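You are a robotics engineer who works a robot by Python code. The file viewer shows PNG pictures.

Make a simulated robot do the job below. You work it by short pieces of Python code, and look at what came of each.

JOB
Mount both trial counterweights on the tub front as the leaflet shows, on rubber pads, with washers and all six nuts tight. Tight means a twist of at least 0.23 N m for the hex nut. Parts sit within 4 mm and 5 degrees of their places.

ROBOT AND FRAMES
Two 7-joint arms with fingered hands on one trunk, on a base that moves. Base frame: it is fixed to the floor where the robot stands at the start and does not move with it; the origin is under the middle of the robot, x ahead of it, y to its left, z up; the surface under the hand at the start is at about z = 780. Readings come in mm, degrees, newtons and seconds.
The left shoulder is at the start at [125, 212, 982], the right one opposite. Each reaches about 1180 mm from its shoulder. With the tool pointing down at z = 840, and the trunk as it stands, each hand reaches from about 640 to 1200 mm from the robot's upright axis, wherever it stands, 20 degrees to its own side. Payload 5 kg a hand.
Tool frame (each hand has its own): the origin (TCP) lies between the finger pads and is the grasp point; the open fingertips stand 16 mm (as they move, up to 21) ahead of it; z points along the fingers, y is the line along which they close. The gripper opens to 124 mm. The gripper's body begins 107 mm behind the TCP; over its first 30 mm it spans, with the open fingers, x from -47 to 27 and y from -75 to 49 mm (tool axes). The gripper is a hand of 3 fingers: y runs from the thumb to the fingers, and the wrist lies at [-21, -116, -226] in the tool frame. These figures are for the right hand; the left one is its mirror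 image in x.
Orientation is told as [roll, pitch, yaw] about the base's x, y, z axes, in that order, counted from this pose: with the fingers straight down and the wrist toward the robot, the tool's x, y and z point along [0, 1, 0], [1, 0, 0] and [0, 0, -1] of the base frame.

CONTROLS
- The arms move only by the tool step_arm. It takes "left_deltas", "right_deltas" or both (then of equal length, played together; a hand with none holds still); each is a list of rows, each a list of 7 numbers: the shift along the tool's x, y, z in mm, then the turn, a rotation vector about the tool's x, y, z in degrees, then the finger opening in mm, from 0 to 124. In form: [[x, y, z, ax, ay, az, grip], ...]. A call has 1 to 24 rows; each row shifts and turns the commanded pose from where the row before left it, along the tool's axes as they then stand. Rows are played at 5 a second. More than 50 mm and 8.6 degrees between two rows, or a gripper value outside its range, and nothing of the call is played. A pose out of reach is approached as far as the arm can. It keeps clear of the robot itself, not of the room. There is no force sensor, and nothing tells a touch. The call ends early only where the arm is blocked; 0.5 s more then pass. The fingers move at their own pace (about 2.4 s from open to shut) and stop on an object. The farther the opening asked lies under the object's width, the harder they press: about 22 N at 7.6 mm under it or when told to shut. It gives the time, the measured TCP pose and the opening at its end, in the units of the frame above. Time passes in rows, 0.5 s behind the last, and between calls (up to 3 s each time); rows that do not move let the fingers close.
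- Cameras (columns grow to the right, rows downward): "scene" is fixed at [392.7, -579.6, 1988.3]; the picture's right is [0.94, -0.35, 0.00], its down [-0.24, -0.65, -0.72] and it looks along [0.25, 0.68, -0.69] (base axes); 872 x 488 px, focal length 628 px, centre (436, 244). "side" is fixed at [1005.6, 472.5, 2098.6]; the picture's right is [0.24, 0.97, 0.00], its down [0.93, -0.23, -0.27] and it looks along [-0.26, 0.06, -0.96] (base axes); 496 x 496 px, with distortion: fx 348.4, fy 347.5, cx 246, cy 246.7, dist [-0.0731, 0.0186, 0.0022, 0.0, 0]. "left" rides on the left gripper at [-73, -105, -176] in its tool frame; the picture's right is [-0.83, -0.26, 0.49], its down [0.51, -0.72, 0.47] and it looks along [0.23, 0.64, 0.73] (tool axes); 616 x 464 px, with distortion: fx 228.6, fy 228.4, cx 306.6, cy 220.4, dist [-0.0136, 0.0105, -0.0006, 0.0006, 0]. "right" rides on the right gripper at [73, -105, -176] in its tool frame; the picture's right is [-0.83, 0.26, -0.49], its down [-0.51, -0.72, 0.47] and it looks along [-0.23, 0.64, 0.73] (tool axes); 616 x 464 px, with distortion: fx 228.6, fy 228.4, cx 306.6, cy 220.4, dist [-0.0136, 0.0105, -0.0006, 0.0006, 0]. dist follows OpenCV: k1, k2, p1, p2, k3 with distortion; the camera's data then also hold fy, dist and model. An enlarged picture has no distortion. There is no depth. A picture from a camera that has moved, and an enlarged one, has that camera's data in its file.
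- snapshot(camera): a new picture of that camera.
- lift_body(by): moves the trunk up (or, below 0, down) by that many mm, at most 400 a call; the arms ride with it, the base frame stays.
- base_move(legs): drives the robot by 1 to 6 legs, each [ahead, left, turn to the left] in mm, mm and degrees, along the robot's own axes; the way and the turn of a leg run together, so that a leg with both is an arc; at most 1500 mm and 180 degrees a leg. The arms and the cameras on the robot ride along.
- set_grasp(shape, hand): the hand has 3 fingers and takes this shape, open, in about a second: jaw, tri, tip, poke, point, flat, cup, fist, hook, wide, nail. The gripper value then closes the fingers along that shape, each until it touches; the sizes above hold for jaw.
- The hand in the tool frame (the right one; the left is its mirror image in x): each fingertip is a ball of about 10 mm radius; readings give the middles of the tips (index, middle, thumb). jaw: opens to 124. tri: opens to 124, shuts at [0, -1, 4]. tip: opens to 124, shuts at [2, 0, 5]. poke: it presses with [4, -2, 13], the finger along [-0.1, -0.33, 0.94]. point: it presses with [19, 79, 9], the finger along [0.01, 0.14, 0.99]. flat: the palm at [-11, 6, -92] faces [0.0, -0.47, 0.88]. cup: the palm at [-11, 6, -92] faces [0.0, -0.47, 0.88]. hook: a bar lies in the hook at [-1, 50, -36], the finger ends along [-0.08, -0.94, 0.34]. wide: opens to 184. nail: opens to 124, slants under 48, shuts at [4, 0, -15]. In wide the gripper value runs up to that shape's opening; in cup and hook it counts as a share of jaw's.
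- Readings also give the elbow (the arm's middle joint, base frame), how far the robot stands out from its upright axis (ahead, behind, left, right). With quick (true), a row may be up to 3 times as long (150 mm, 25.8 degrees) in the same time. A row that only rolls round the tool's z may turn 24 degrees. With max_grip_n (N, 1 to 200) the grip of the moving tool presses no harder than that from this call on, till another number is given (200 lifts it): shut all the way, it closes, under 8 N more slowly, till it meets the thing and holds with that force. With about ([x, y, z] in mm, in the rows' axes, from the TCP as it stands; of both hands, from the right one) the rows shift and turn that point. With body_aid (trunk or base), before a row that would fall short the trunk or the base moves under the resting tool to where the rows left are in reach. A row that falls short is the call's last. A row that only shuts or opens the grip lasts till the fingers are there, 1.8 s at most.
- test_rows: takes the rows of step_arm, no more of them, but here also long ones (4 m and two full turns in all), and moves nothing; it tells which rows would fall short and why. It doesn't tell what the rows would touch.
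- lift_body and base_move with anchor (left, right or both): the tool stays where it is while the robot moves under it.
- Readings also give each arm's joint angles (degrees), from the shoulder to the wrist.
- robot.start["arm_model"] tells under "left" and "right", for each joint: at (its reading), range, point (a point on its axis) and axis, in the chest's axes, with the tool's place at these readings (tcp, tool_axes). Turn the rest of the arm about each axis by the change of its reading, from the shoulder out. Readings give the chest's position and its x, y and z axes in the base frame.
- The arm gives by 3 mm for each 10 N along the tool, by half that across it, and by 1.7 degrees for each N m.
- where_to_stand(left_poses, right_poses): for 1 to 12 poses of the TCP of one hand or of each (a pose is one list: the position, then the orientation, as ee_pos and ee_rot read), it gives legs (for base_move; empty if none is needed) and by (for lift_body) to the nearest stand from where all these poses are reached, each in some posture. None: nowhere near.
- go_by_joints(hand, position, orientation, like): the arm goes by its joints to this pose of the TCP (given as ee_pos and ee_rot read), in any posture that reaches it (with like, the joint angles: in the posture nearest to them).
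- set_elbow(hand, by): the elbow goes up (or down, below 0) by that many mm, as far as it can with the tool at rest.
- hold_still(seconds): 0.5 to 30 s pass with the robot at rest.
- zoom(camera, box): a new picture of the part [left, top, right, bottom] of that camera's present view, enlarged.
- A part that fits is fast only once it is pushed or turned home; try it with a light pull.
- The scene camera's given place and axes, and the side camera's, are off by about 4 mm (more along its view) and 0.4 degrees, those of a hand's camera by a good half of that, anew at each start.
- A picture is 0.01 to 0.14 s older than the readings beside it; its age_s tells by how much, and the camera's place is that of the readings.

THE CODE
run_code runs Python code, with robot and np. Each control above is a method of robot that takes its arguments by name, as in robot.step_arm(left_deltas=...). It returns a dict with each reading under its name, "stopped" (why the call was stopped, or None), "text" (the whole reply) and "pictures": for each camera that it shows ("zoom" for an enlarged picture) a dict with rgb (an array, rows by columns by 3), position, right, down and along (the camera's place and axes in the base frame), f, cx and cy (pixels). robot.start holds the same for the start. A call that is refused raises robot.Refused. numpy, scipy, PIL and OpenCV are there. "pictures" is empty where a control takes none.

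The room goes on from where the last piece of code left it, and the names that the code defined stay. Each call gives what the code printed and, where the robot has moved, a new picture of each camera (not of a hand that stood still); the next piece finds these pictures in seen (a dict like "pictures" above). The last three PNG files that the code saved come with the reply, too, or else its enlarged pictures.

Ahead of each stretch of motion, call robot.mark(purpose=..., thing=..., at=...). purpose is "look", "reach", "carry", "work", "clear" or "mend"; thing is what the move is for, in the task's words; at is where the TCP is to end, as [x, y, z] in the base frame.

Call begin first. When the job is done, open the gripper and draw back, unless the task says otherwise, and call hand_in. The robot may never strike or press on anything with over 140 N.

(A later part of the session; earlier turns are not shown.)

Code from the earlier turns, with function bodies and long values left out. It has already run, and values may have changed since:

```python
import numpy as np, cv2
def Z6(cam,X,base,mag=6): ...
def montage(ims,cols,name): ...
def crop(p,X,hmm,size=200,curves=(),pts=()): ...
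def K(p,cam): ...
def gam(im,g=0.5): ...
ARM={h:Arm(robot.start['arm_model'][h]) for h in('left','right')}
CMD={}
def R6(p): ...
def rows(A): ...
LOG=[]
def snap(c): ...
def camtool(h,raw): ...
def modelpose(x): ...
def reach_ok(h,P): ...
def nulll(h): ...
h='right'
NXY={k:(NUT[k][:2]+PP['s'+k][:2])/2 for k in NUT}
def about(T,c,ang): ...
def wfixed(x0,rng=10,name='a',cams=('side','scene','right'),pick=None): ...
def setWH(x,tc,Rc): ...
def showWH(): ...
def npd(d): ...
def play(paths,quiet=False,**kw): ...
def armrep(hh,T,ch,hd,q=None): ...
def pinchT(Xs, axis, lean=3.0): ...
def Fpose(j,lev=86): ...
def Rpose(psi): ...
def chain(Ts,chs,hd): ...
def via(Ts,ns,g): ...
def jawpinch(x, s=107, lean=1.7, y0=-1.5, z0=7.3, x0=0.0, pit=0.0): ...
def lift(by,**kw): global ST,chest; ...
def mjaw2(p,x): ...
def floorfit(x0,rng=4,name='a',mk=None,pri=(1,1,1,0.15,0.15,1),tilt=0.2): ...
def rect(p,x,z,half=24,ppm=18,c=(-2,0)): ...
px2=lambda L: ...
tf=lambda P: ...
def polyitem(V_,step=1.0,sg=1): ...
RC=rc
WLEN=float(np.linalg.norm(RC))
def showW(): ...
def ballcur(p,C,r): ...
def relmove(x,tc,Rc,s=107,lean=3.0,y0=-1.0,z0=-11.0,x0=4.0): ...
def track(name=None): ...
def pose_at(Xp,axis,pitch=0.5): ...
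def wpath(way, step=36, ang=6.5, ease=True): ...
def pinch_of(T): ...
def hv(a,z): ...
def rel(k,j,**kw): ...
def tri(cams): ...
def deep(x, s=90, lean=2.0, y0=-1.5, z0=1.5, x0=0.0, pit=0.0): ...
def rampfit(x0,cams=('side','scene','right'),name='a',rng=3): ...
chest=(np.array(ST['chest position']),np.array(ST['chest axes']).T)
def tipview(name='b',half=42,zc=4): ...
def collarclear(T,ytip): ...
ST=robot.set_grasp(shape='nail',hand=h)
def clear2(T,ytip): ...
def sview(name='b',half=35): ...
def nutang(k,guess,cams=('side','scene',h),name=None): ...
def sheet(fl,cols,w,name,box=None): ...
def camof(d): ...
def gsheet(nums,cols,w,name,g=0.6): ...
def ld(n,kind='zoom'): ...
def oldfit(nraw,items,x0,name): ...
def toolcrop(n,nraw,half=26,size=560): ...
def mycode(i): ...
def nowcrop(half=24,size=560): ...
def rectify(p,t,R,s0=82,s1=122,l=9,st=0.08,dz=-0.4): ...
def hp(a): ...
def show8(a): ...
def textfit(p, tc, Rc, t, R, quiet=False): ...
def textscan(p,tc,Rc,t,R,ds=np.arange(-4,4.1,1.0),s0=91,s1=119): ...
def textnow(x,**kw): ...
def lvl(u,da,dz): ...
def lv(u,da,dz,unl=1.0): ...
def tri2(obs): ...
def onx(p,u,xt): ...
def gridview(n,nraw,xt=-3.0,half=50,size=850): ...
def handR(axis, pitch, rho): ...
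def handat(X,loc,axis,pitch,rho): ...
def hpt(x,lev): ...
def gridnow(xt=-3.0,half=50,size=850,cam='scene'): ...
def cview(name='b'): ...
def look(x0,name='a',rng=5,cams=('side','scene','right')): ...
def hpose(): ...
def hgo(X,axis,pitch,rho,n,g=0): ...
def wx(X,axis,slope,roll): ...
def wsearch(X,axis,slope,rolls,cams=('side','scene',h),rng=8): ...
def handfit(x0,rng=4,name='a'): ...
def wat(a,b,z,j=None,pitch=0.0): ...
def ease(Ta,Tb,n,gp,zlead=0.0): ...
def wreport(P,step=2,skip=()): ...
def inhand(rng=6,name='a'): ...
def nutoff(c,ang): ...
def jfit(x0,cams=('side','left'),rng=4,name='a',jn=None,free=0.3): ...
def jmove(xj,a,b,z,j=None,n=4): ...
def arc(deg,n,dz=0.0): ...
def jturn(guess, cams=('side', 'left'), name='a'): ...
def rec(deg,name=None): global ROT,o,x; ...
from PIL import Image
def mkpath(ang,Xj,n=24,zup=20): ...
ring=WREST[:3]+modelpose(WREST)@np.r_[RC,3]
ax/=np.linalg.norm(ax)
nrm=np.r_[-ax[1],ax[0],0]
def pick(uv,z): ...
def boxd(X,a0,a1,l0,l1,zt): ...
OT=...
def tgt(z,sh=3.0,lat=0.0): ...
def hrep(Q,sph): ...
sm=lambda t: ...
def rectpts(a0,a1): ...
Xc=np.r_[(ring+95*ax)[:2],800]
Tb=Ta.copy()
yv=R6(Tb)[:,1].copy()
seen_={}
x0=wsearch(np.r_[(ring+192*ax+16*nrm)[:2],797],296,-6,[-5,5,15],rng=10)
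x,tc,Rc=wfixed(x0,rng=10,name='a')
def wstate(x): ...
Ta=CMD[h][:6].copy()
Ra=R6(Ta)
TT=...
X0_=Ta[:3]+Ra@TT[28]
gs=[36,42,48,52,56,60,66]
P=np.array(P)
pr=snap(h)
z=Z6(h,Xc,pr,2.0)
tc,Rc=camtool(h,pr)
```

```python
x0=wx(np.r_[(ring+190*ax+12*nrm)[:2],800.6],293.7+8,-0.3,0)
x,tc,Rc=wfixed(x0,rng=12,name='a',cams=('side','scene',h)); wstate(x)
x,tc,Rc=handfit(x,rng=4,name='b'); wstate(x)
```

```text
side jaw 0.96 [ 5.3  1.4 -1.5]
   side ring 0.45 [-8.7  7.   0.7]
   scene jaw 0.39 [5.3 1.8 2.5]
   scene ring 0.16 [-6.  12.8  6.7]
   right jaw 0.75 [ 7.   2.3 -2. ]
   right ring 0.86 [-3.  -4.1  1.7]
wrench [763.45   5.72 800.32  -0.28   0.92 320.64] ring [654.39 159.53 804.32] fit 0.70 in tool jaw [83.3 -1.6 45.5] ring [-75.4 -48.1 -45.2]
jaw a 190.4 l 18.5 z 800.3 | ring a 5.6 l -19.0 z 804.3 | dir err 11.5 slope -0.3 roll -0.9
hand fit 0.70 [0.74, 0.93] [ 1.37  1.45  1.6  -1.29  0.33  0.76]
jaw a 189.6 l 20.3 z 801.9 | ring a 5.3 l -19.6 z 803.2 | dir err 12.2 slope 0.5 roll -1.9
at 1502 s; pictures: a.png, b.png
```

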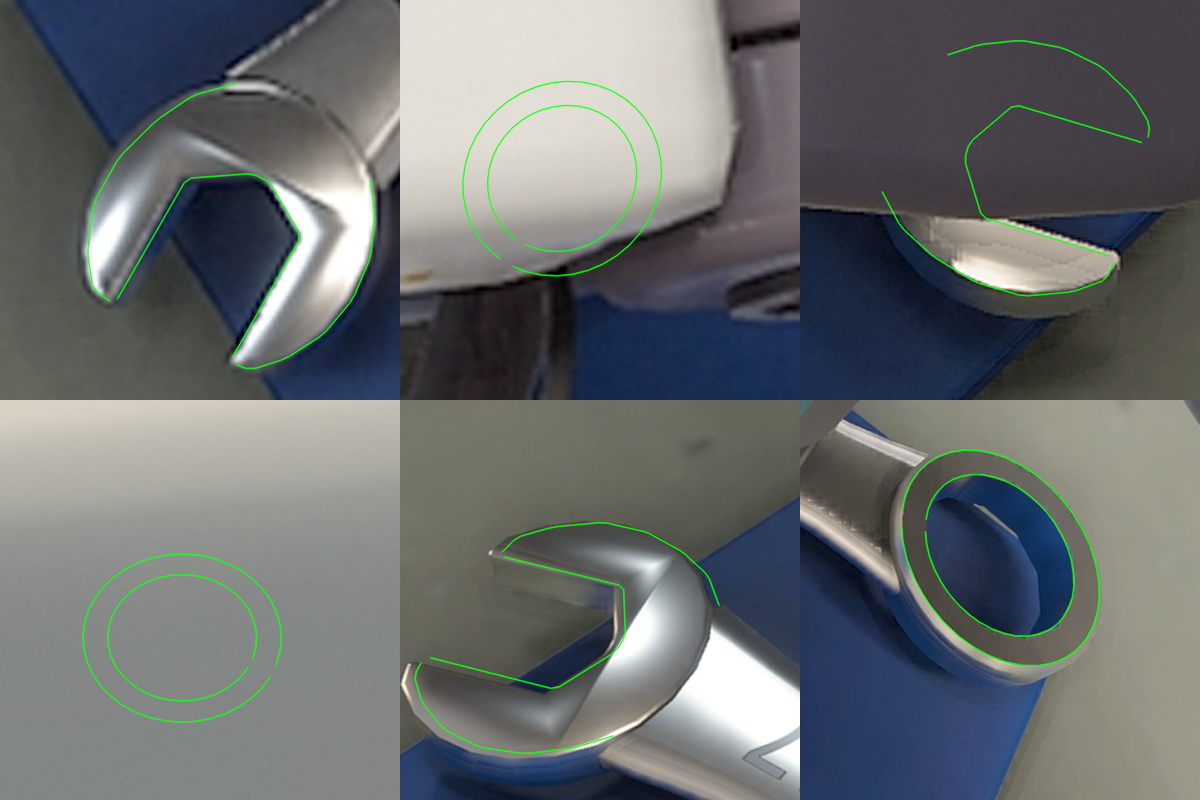

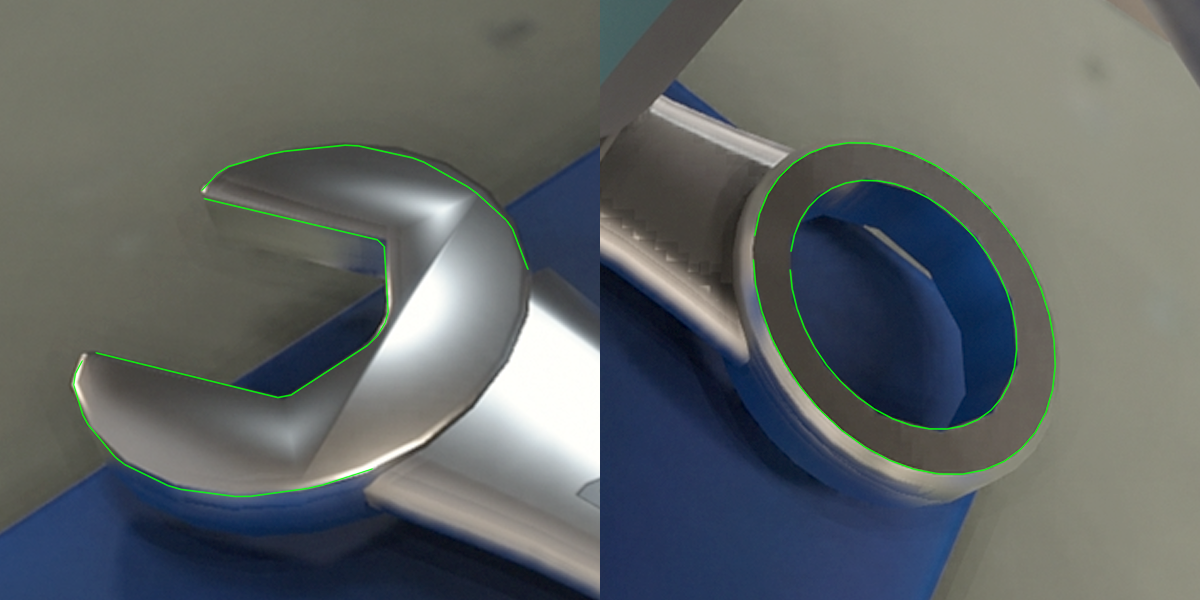

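```python
Ta=CMD[h][:6].copy()
Tb=Ta.copy(); Tb[:3]+=nrm*7+[0,0,45]
Tend=np.array([600,-120,960,0,0,60.0])
P=[np.r_[Ta,66]]
for dl,dz,g in ((2.5,3,66),(5,12,70),(7,27,76),(7,45,84)):
    A=Ta.copy(); A[:3]+=nrm*dl+[0,0,dz]; P.append(np.r_[A,g])
n=22
v=np.r_[0.35,0.7,np.ones(n-5),0.8,0.5,0.2]; s=np.cumsum(v)/v.sum()
for i,si in enumerate(s):
    A=about(Tb,Tb[:2],(Tend[5]-Tb[5])*si); A[3:5]*=(1-0.6*si)
    A[:2]=Tb[:2]+(Tend[:2]-Tb[:2])*sm(si); A[2]=Tb[2]+(Tend[2]-Tb[2])*(1-(1-(i+1)/n)**3); P.append(np.r_[A,min(124,84+8*(i+1))])
P=np.array(P); RW=np.array(rows(P)); print(len(RW),np.linalg.norm(RW[:,3:6],axis=1).max(),np.linalg.norm(RW[:,:3],axis=1).max())
q=np.array(ST['right_joint angles'])
for A in P[::2]:
    for _ in range(2): q,ep,er,pts=ARM[h].ik(A[:3],R6(A),q,chest,it=12,null=nulll(h),gain=0.6)
    wr=A[:3]+R6(A)@[-21,-116,-226]; cam=A[:3]+R6(A)@[73,-105,-176]
    print(A.round(0),q.round(0),round(ep,1),'wrist',wr.round(0),'min clr',round(min(OT[k](X) for k in('near','tub','leaf') for X in (wr,cam,np.array(pts[3])))))
reach_ok(h,P)
```

```text
26 8.767804634222314 17.999999999999993
[691.  66. 801. -21. -18. 231.  66.] [ 113.   33. -129.  100.   92.  -99. -131.] 0.0 wrist [683. 244. 983.] min clr 109
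[696.  68. 813. -21. -18. 231.  70.] [ 114.   33. -129.  100.   93.  -99. -132.] 0.0 wrist [687. 246. 995.] min clr 118
[698.  69. 846. -21. -18. 231.  84.] [ 118.   34. -130.  102.   96. -100. -132.] 0.0 wrist [ 689.  247. 1028.] min clr 148
[697.  67. 874. -23. -14. 221. 100.] [ 121.   35. -130.  101.  103. -100. -129.] 0.0 wrist [ 718.  242. 1058.] min clr 179
[691.  56. 898. -24.  -6. 204. 116.] [ 122.   39. -128.   98.  114. -100. -122.] 0.0 wrist [ 766.  212. 1085.] min clr 222
[682.  37. 916. -23.   1. 187. 124.] [ 123.   45. -126.   97.  122.  -98. -113.] 0.0 wrist [ 799.  158. 1108.] min clr 274
[669.  13. 931. -20.   8. 169. 124.] [ 123.   53. -124.   98.  127.  -94. -103.] 0.0 wrist [ 815.   87. 1126.] min clr 334
[654. -15. 941. -16.  12. 152. 124.] [ 123.   63. -121.  101.  130.  -89.  -94.] 0.0 wrist [ 812.    7. 1140.] min clr 397
[639. -44. 949. -10.  15. 134. 124.] [ 124.   73. -120.  105.  131.  -83.  -84.] 0.0 wrist [ 792.  -73. 1151.] min clr 461
[625. -71. 955.  -5.  16. 117. 124.] [ 125.   84. -119.  110.  130.  -76.  -74.] 0.0 wrist [ 756. -147. 1160.] min clr 521
[613. -95. 958.   0.  15.  99. 124.] [ 127.   94. -118.  115.  126.  -68.  -63.] 0.0 wrist [ 709. -206. 1166.] min clr 572
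[ 604. -112.  959.    4.   13.   82.  124.] [ 127.  103. -117.  120.  119.  -61.  -49.] 0.0 wrist [ 657. -245. 1170.] min clr 590
[ 600. -119.  960.    6.   10.   66.  124.] [ 125.  110. -115.  125.  110.  -53.  -34.] 0.0 wrist [ 610. -259. 1173.] min clr 589
[ 600. -120.  960.    7.    9.   60.  124.] [ 124.  111. -114.  128.  105.  -50.  -27.] 0.0 wrist [ 593. -258. 1174.] min clr 584
at 1502 s; pictures: scene, side
```

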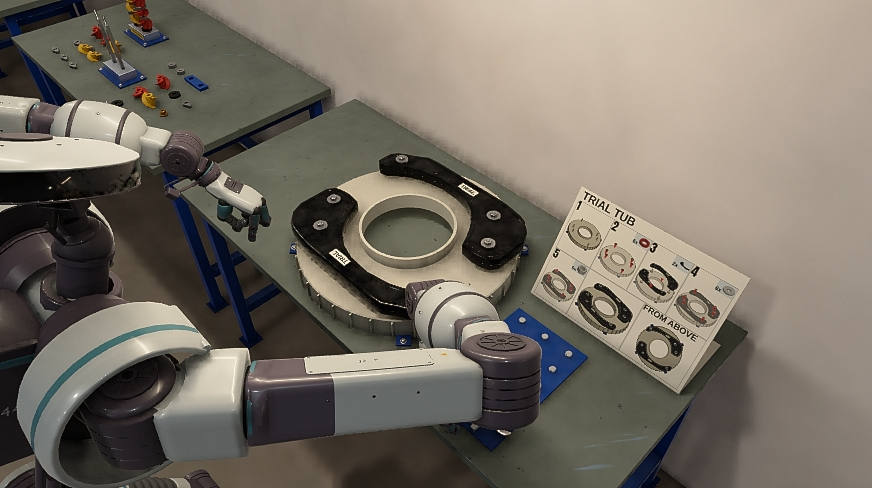

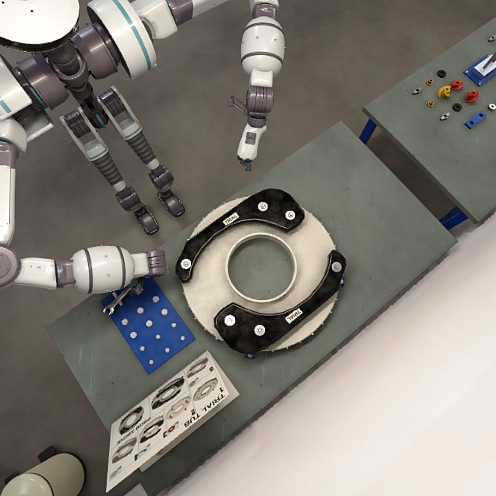

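```python
Tend=np.array([590,-130,960,0,0,85.0])
P=[np.r_[Ta,66]]
for dl,dz,g in ((2.5,3,66),(5,12,70),(7,27,76),(7,45,84)):
    A=Ta.copy(); A[:3]+=nrm*dl+[0,0,dz]; P.append(np.r_[A,g])
n=20
v=np.r_[0.35,0.7,np.ones(n-5),0.8,0.5,0.2]; s=np.cumsum(v)/v.sum()
for i,si in enumerate(s):
    A=about(Tb,Tb[:2],(Tend[5]-Tb[5])*si); A[3:5]*=(1-0.6*si)
    A[:2]=Tb[:2]+(Tend[:2]-Tb[:2])*sm(si); A[2]=Tb[2]+(Tend[2]-Tb[2])*(1-(1-(i+1)/n)**3); P.append(np.r_[A,min(124,84+8*(i+1))])
P=np.array(P); RW=np.array(rows(P)); print(len(RW),np.linalg.norm(RW[:,3:6],axis=1).max())
assert np.linalg.norm(RW[:,3:6],axis=1).max()<8.6
reach_ok(h,P)
robot.mark(purpose='clear',thing='wrench',at=[float(a) for a in Tend[:3]])
play({h:P})
```

```text
24 8.350348179120418
t 1507.0 right at [ 590.6  -130.2   959.7     2.69   11.     84.97] err [ 0.6  -0.2  -0.3  -0.07  0.26 -0.03] grip 117.9 tips [[0.1, 71.2, 3.1], [-12.1, -4.9, -56.8], [0.0, -71.9, 1.8]] q [115.8, 105.5, -105.2, 122.0, 121.0, -61.4, -54.5] elbow [291.9, -511.1, 1263.6]
at 1507 s; pictures: scene, right, side
```

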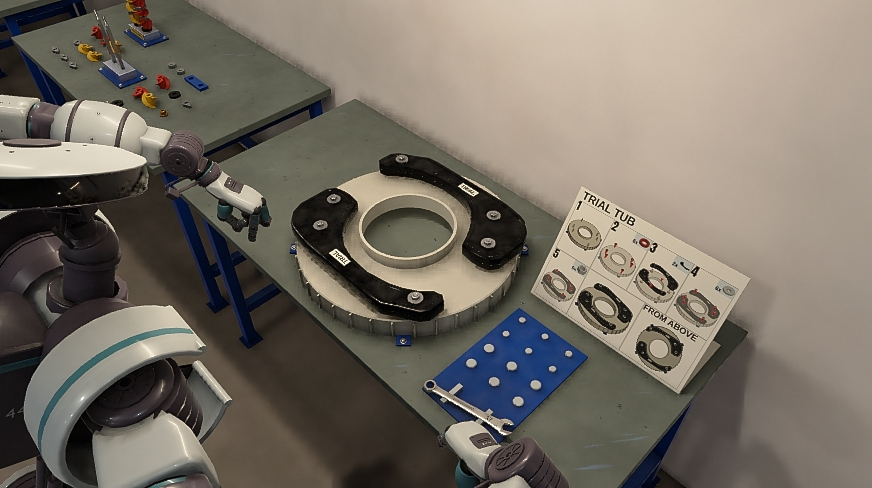

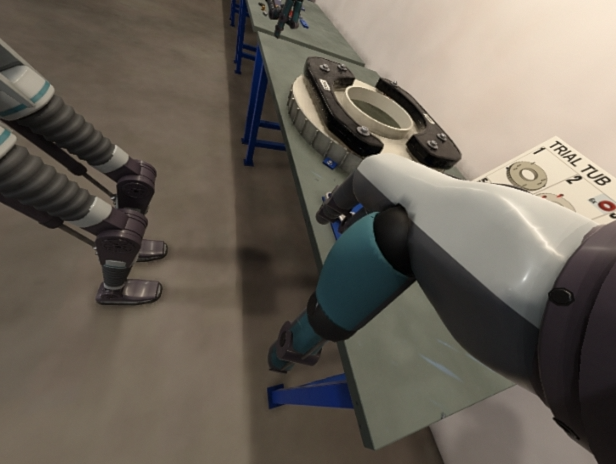

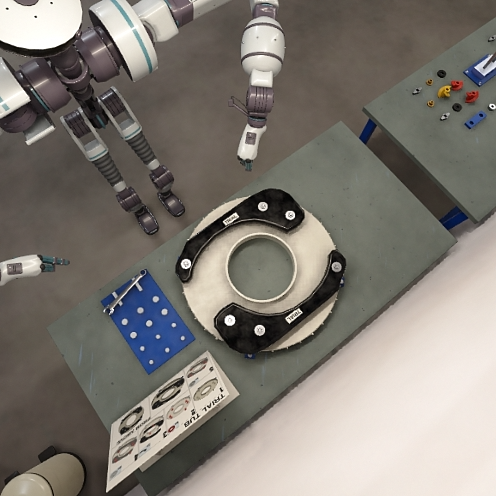

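```python
bs={c:K(snap(c),c) for c in('scene','side')}
ims=[]
for c in('scene','side'):
    for k in 'ABCDEF':
        X=np.r_[NXY[k][:2],895.0]; pz=K(Z6(c,X,bs[c],6),c); ims.append(np.asarray(crop(pz,X,24,290)[0]))
montage(ims,6,'a')
s0=robot.start['pictures']
A_=np.hstack([s0['scene']['rgb'],bs['scene']['rgb']]); B_=np.hstack([s0['side']['rgb'],bs['side']['rgb']]); B_=np.pad(B_,((0,0),(0,A_.shape[1]-B_.shape[1]),(0,0)))
Image.fromarray(np.vstack([A_,B_])).save('b.png')
z1=robot.zoom(camera='scene',box=[520,180,770,400])['pictures']['zoom']['rgb']; z2=robot.zoom(camera='side',box=[160,165,370,375])['pictures']['zoom']['rgb']
z1=np.array(Image.fromarray(z1).resize((int(z1.shape[1]*750/z1.shape[0]),750),Image.LANCZOS)); z2=np.array(Image.fromarray(z2).resize((750,750),Image.LANCZOS))
C_=np.hstack([z1,z2]); im=Image.fromarray(C_); 
if im.width>1780: im=im.resize((1780,int(im.height*1780/im.width)),Image.LANCZOS)
im.save('c.png')
x,tc,Rc=wfixed(x,rng=6,name=None,cams=('side','scene')); wstate(x)
```

```text
side jaw 0.84 [-1.5 -0.8  0.6]
   side ring 0.93 [-1.1 -1.6  0.7]
   scene jaw 0.99 [-0.7 -1.1 -0.8]
   scene ring 0.99 [-3.1 -1.1 -1.4]
Traceback (most recent call last):
  File "code671", line 15, in <module>
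    x,tc,Rc=wfixed(x,rng=6,name=None,cams=('side','scene')); wstate(x)
            ~~~~~~^^^^^^^^^^^^^^^^^^^^^^^^^^^^^^^^^^^^^^^^^
  File "code343", line 10, in wfixed
    x,fr,info=efit(keep,x1,ws=(1.5,1,0.7,0.5),prior=(2,2,2,2,2,2)); tc,Rc=camtool(h,raw); rg=x[:3]+modelpose(x)@np.r_[RC,3]
                                                                          ~~~~~~~^^^^^^^
  File "code24", line 14, in camtool
    t,Rm=mount(h); R=camR(raw).T@Rm
                     ~~~~^^^^^
TypeError: 'NoneType' object is not subscriptable
at 1525 s; pictures: a.png, b.png, c.png
```

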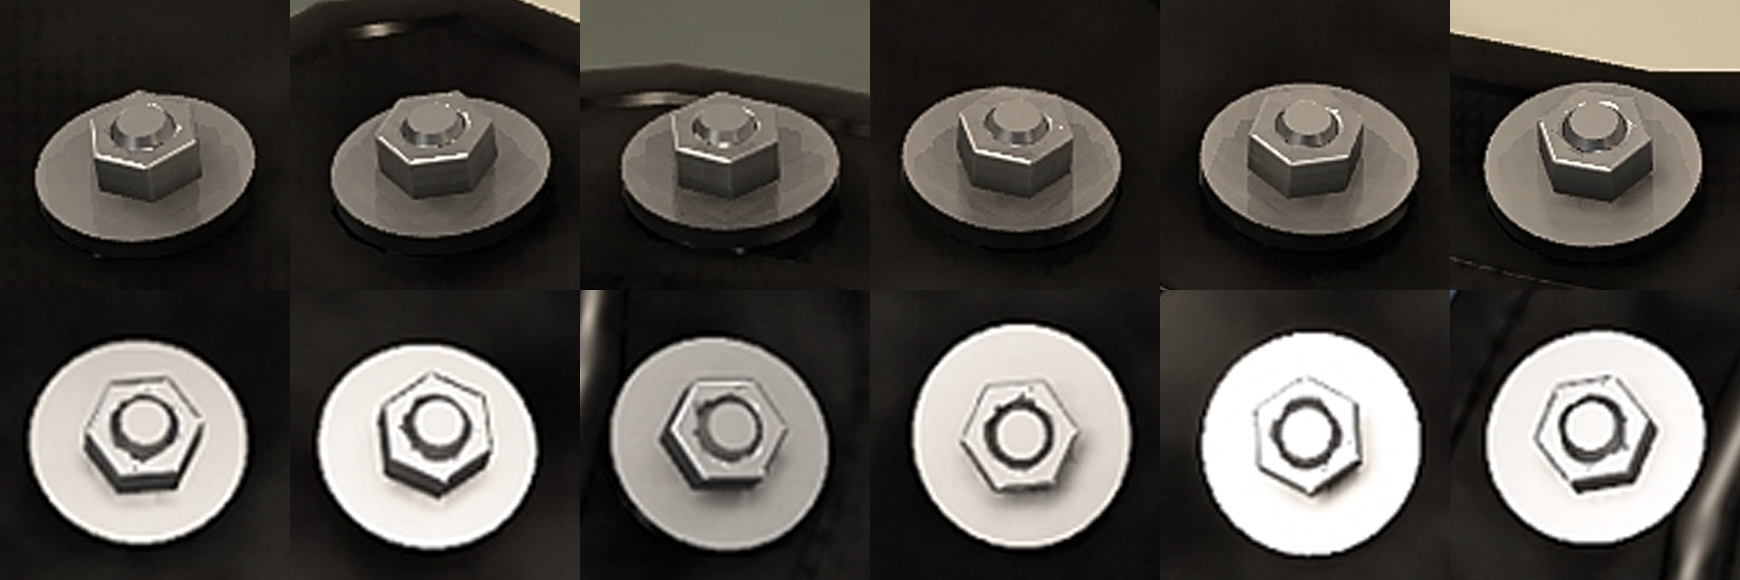

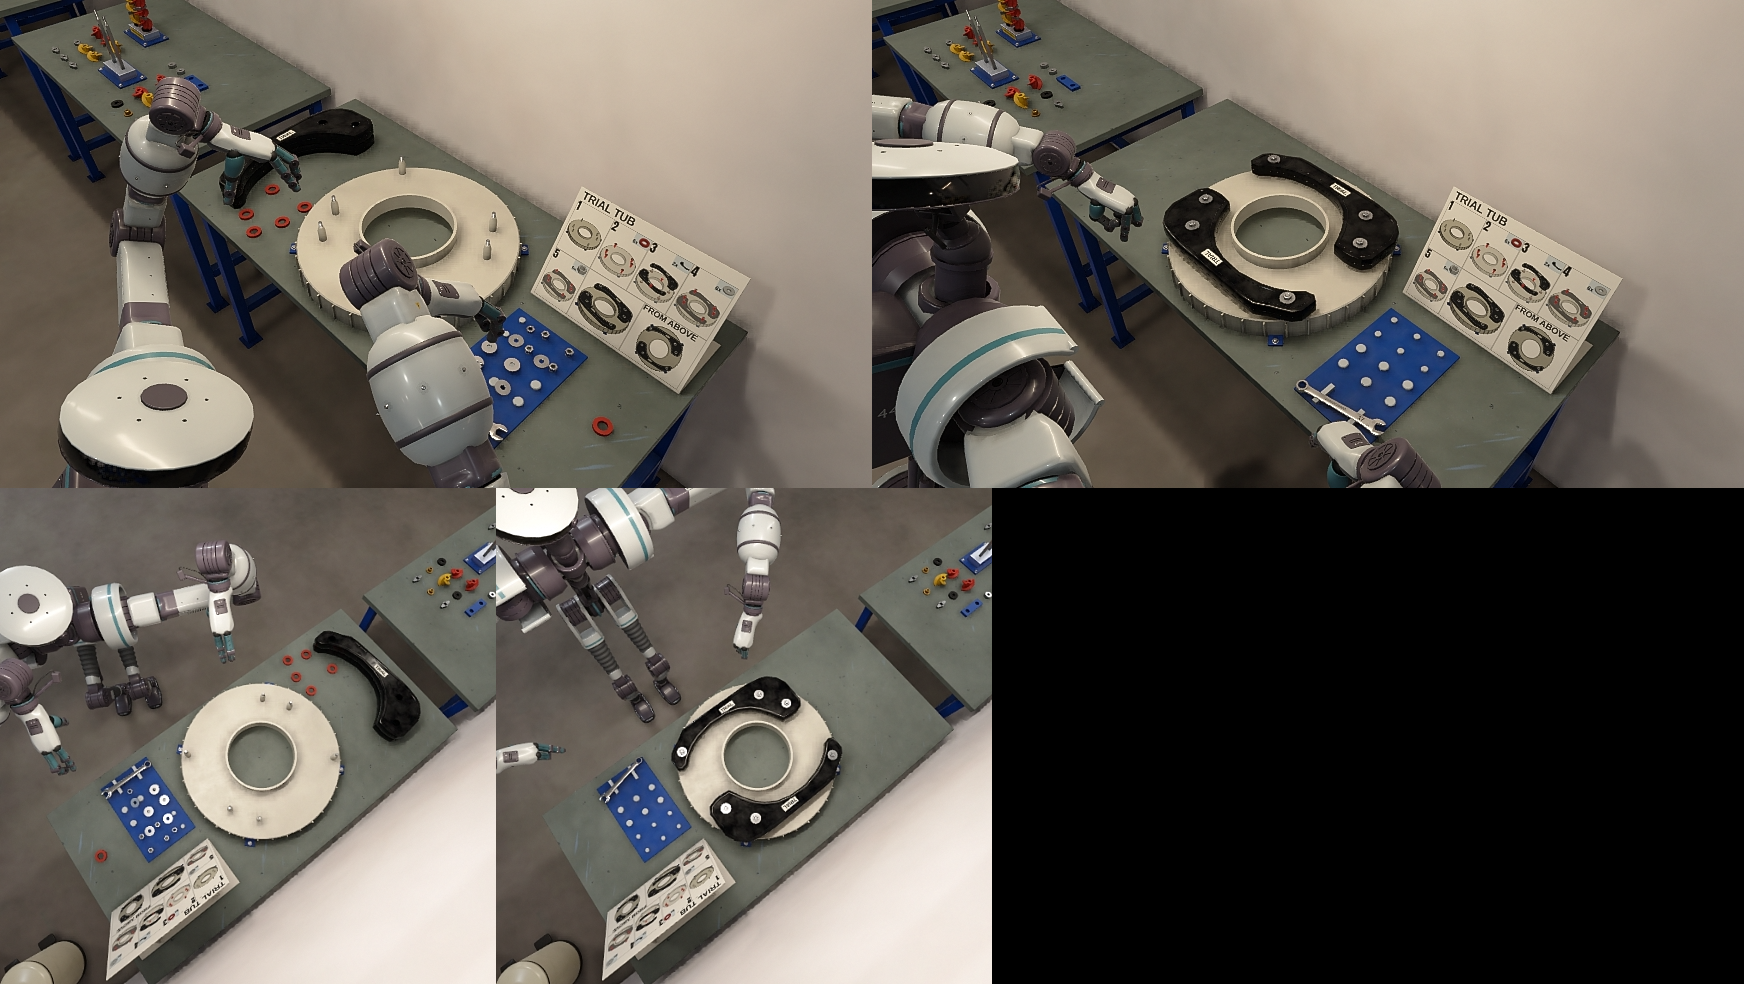

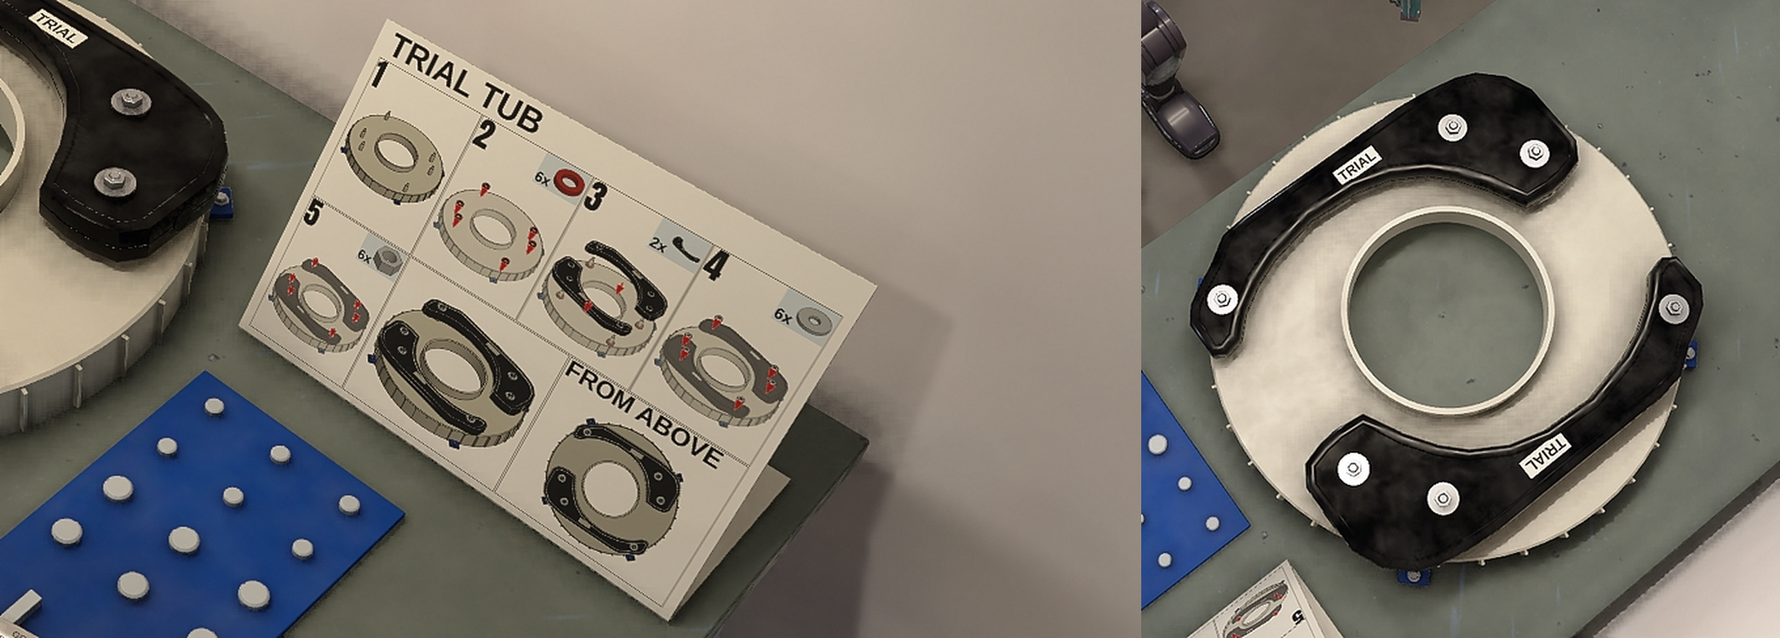

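```python
robot.mark(purpose='clear',thing='left hand',at=[361,638,929])
ST=robot.set_grasp(shape='jaw',hand='left'); CMD['left'][6]=124
print(ST['stopped'],ST['left_grip_width'],ST['right_grip_width'],ST['left_ee_pos'],ST['right_ee_pos'])
```

```text
None 113.8 117.9 [361.2, 638.0, 929.3] [590.8, -130.0, 959.5]
at 1527 s; pictures: scene, left, side
```

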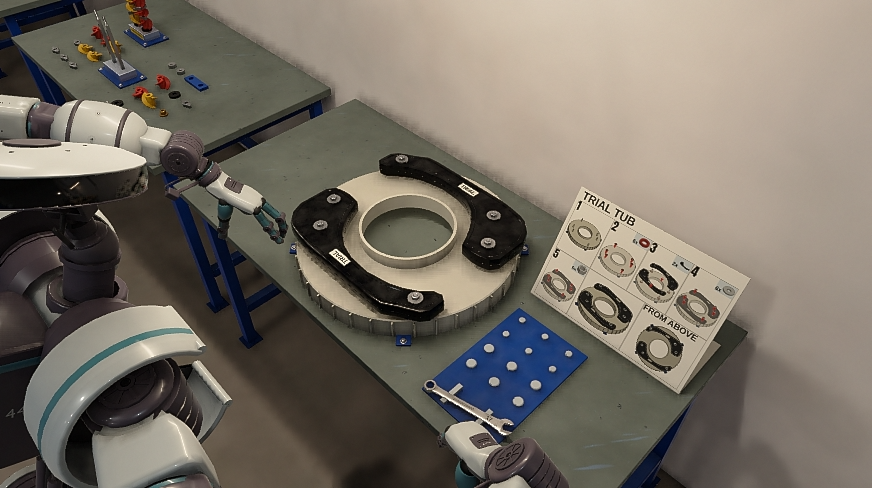

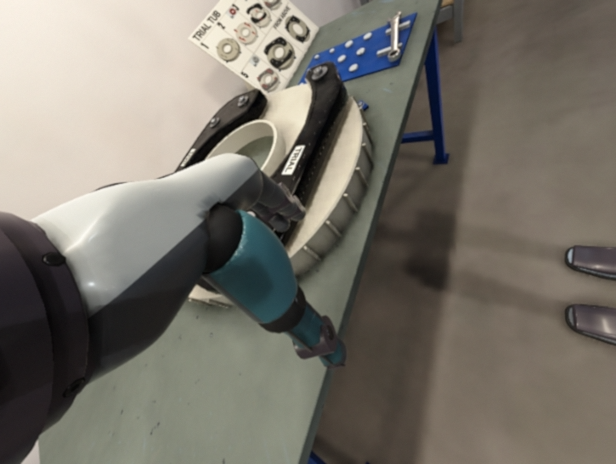

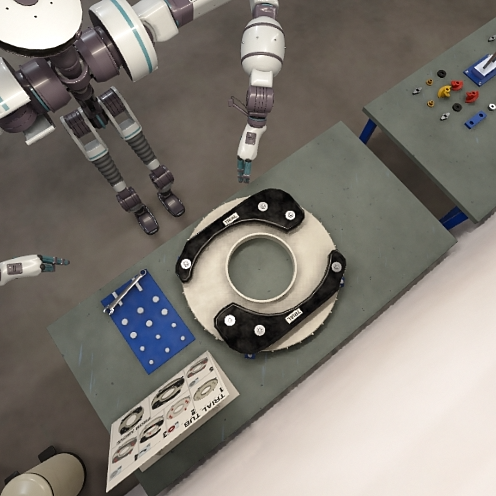

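```python
La=CMD['left'][:6].copy(); Lb=La.copy(); Lb[:3]+=[-45,45,70]
P=np.array([np.r_[La+(Lb-La)*sm(t),124] for t in np.linspace(0,1,6)])
reach_ok('left',P)
robot.mark(purpose='clear',thing='left hand',at=[float(a) for a in Lb[:3]])
play({'left':P})
```

```text
t 1530.7 left at [ 317.    682.8  1000.6     0.09   -0.04  -24.8 ] err [ 0.79 -0.05  1.24  0.02 -0.11  0.06] grip 118.0 tips [[-8.8, 70.4, 4.1], [14.8, 71.1, 5.5], [-0.9, -70.9, 1.8]] q [48.9, 108.6, -44.3, 130.7, 112.7, -32.0, -32.9] elbow [-186.6, 759.2, 1404.2]
at 1531 s; pictures: scene, left, side
```

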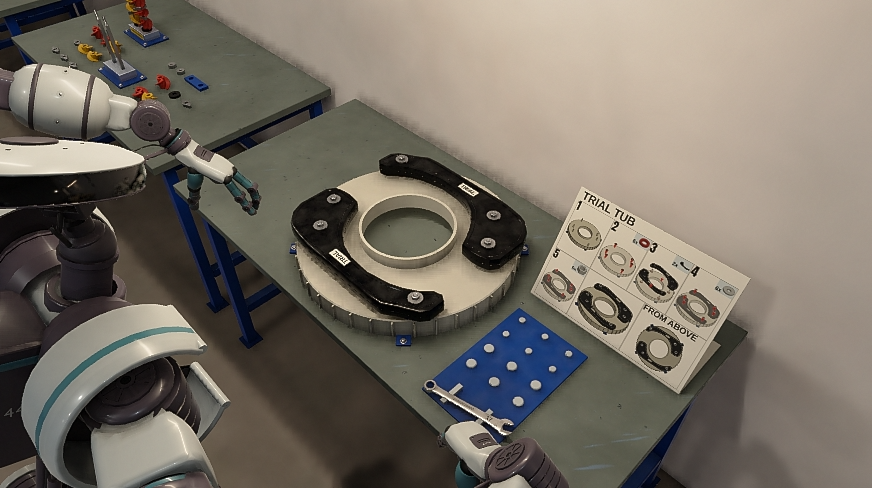

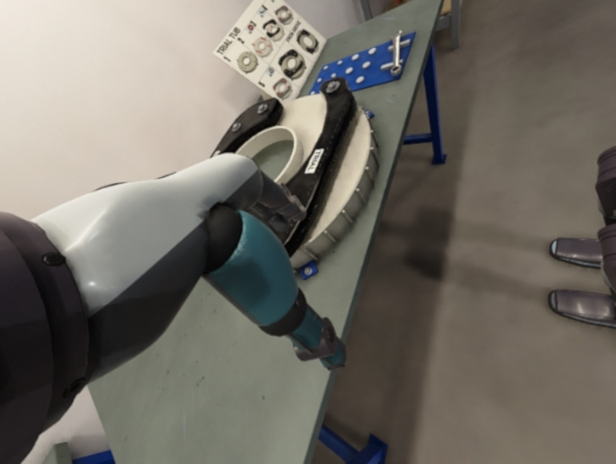

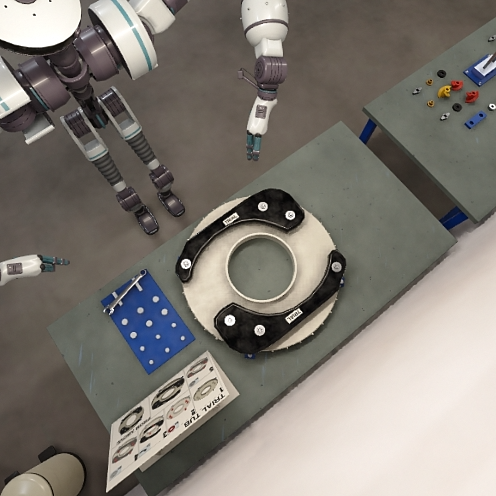

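Request:
hand_in()

```text
Handed in.
```

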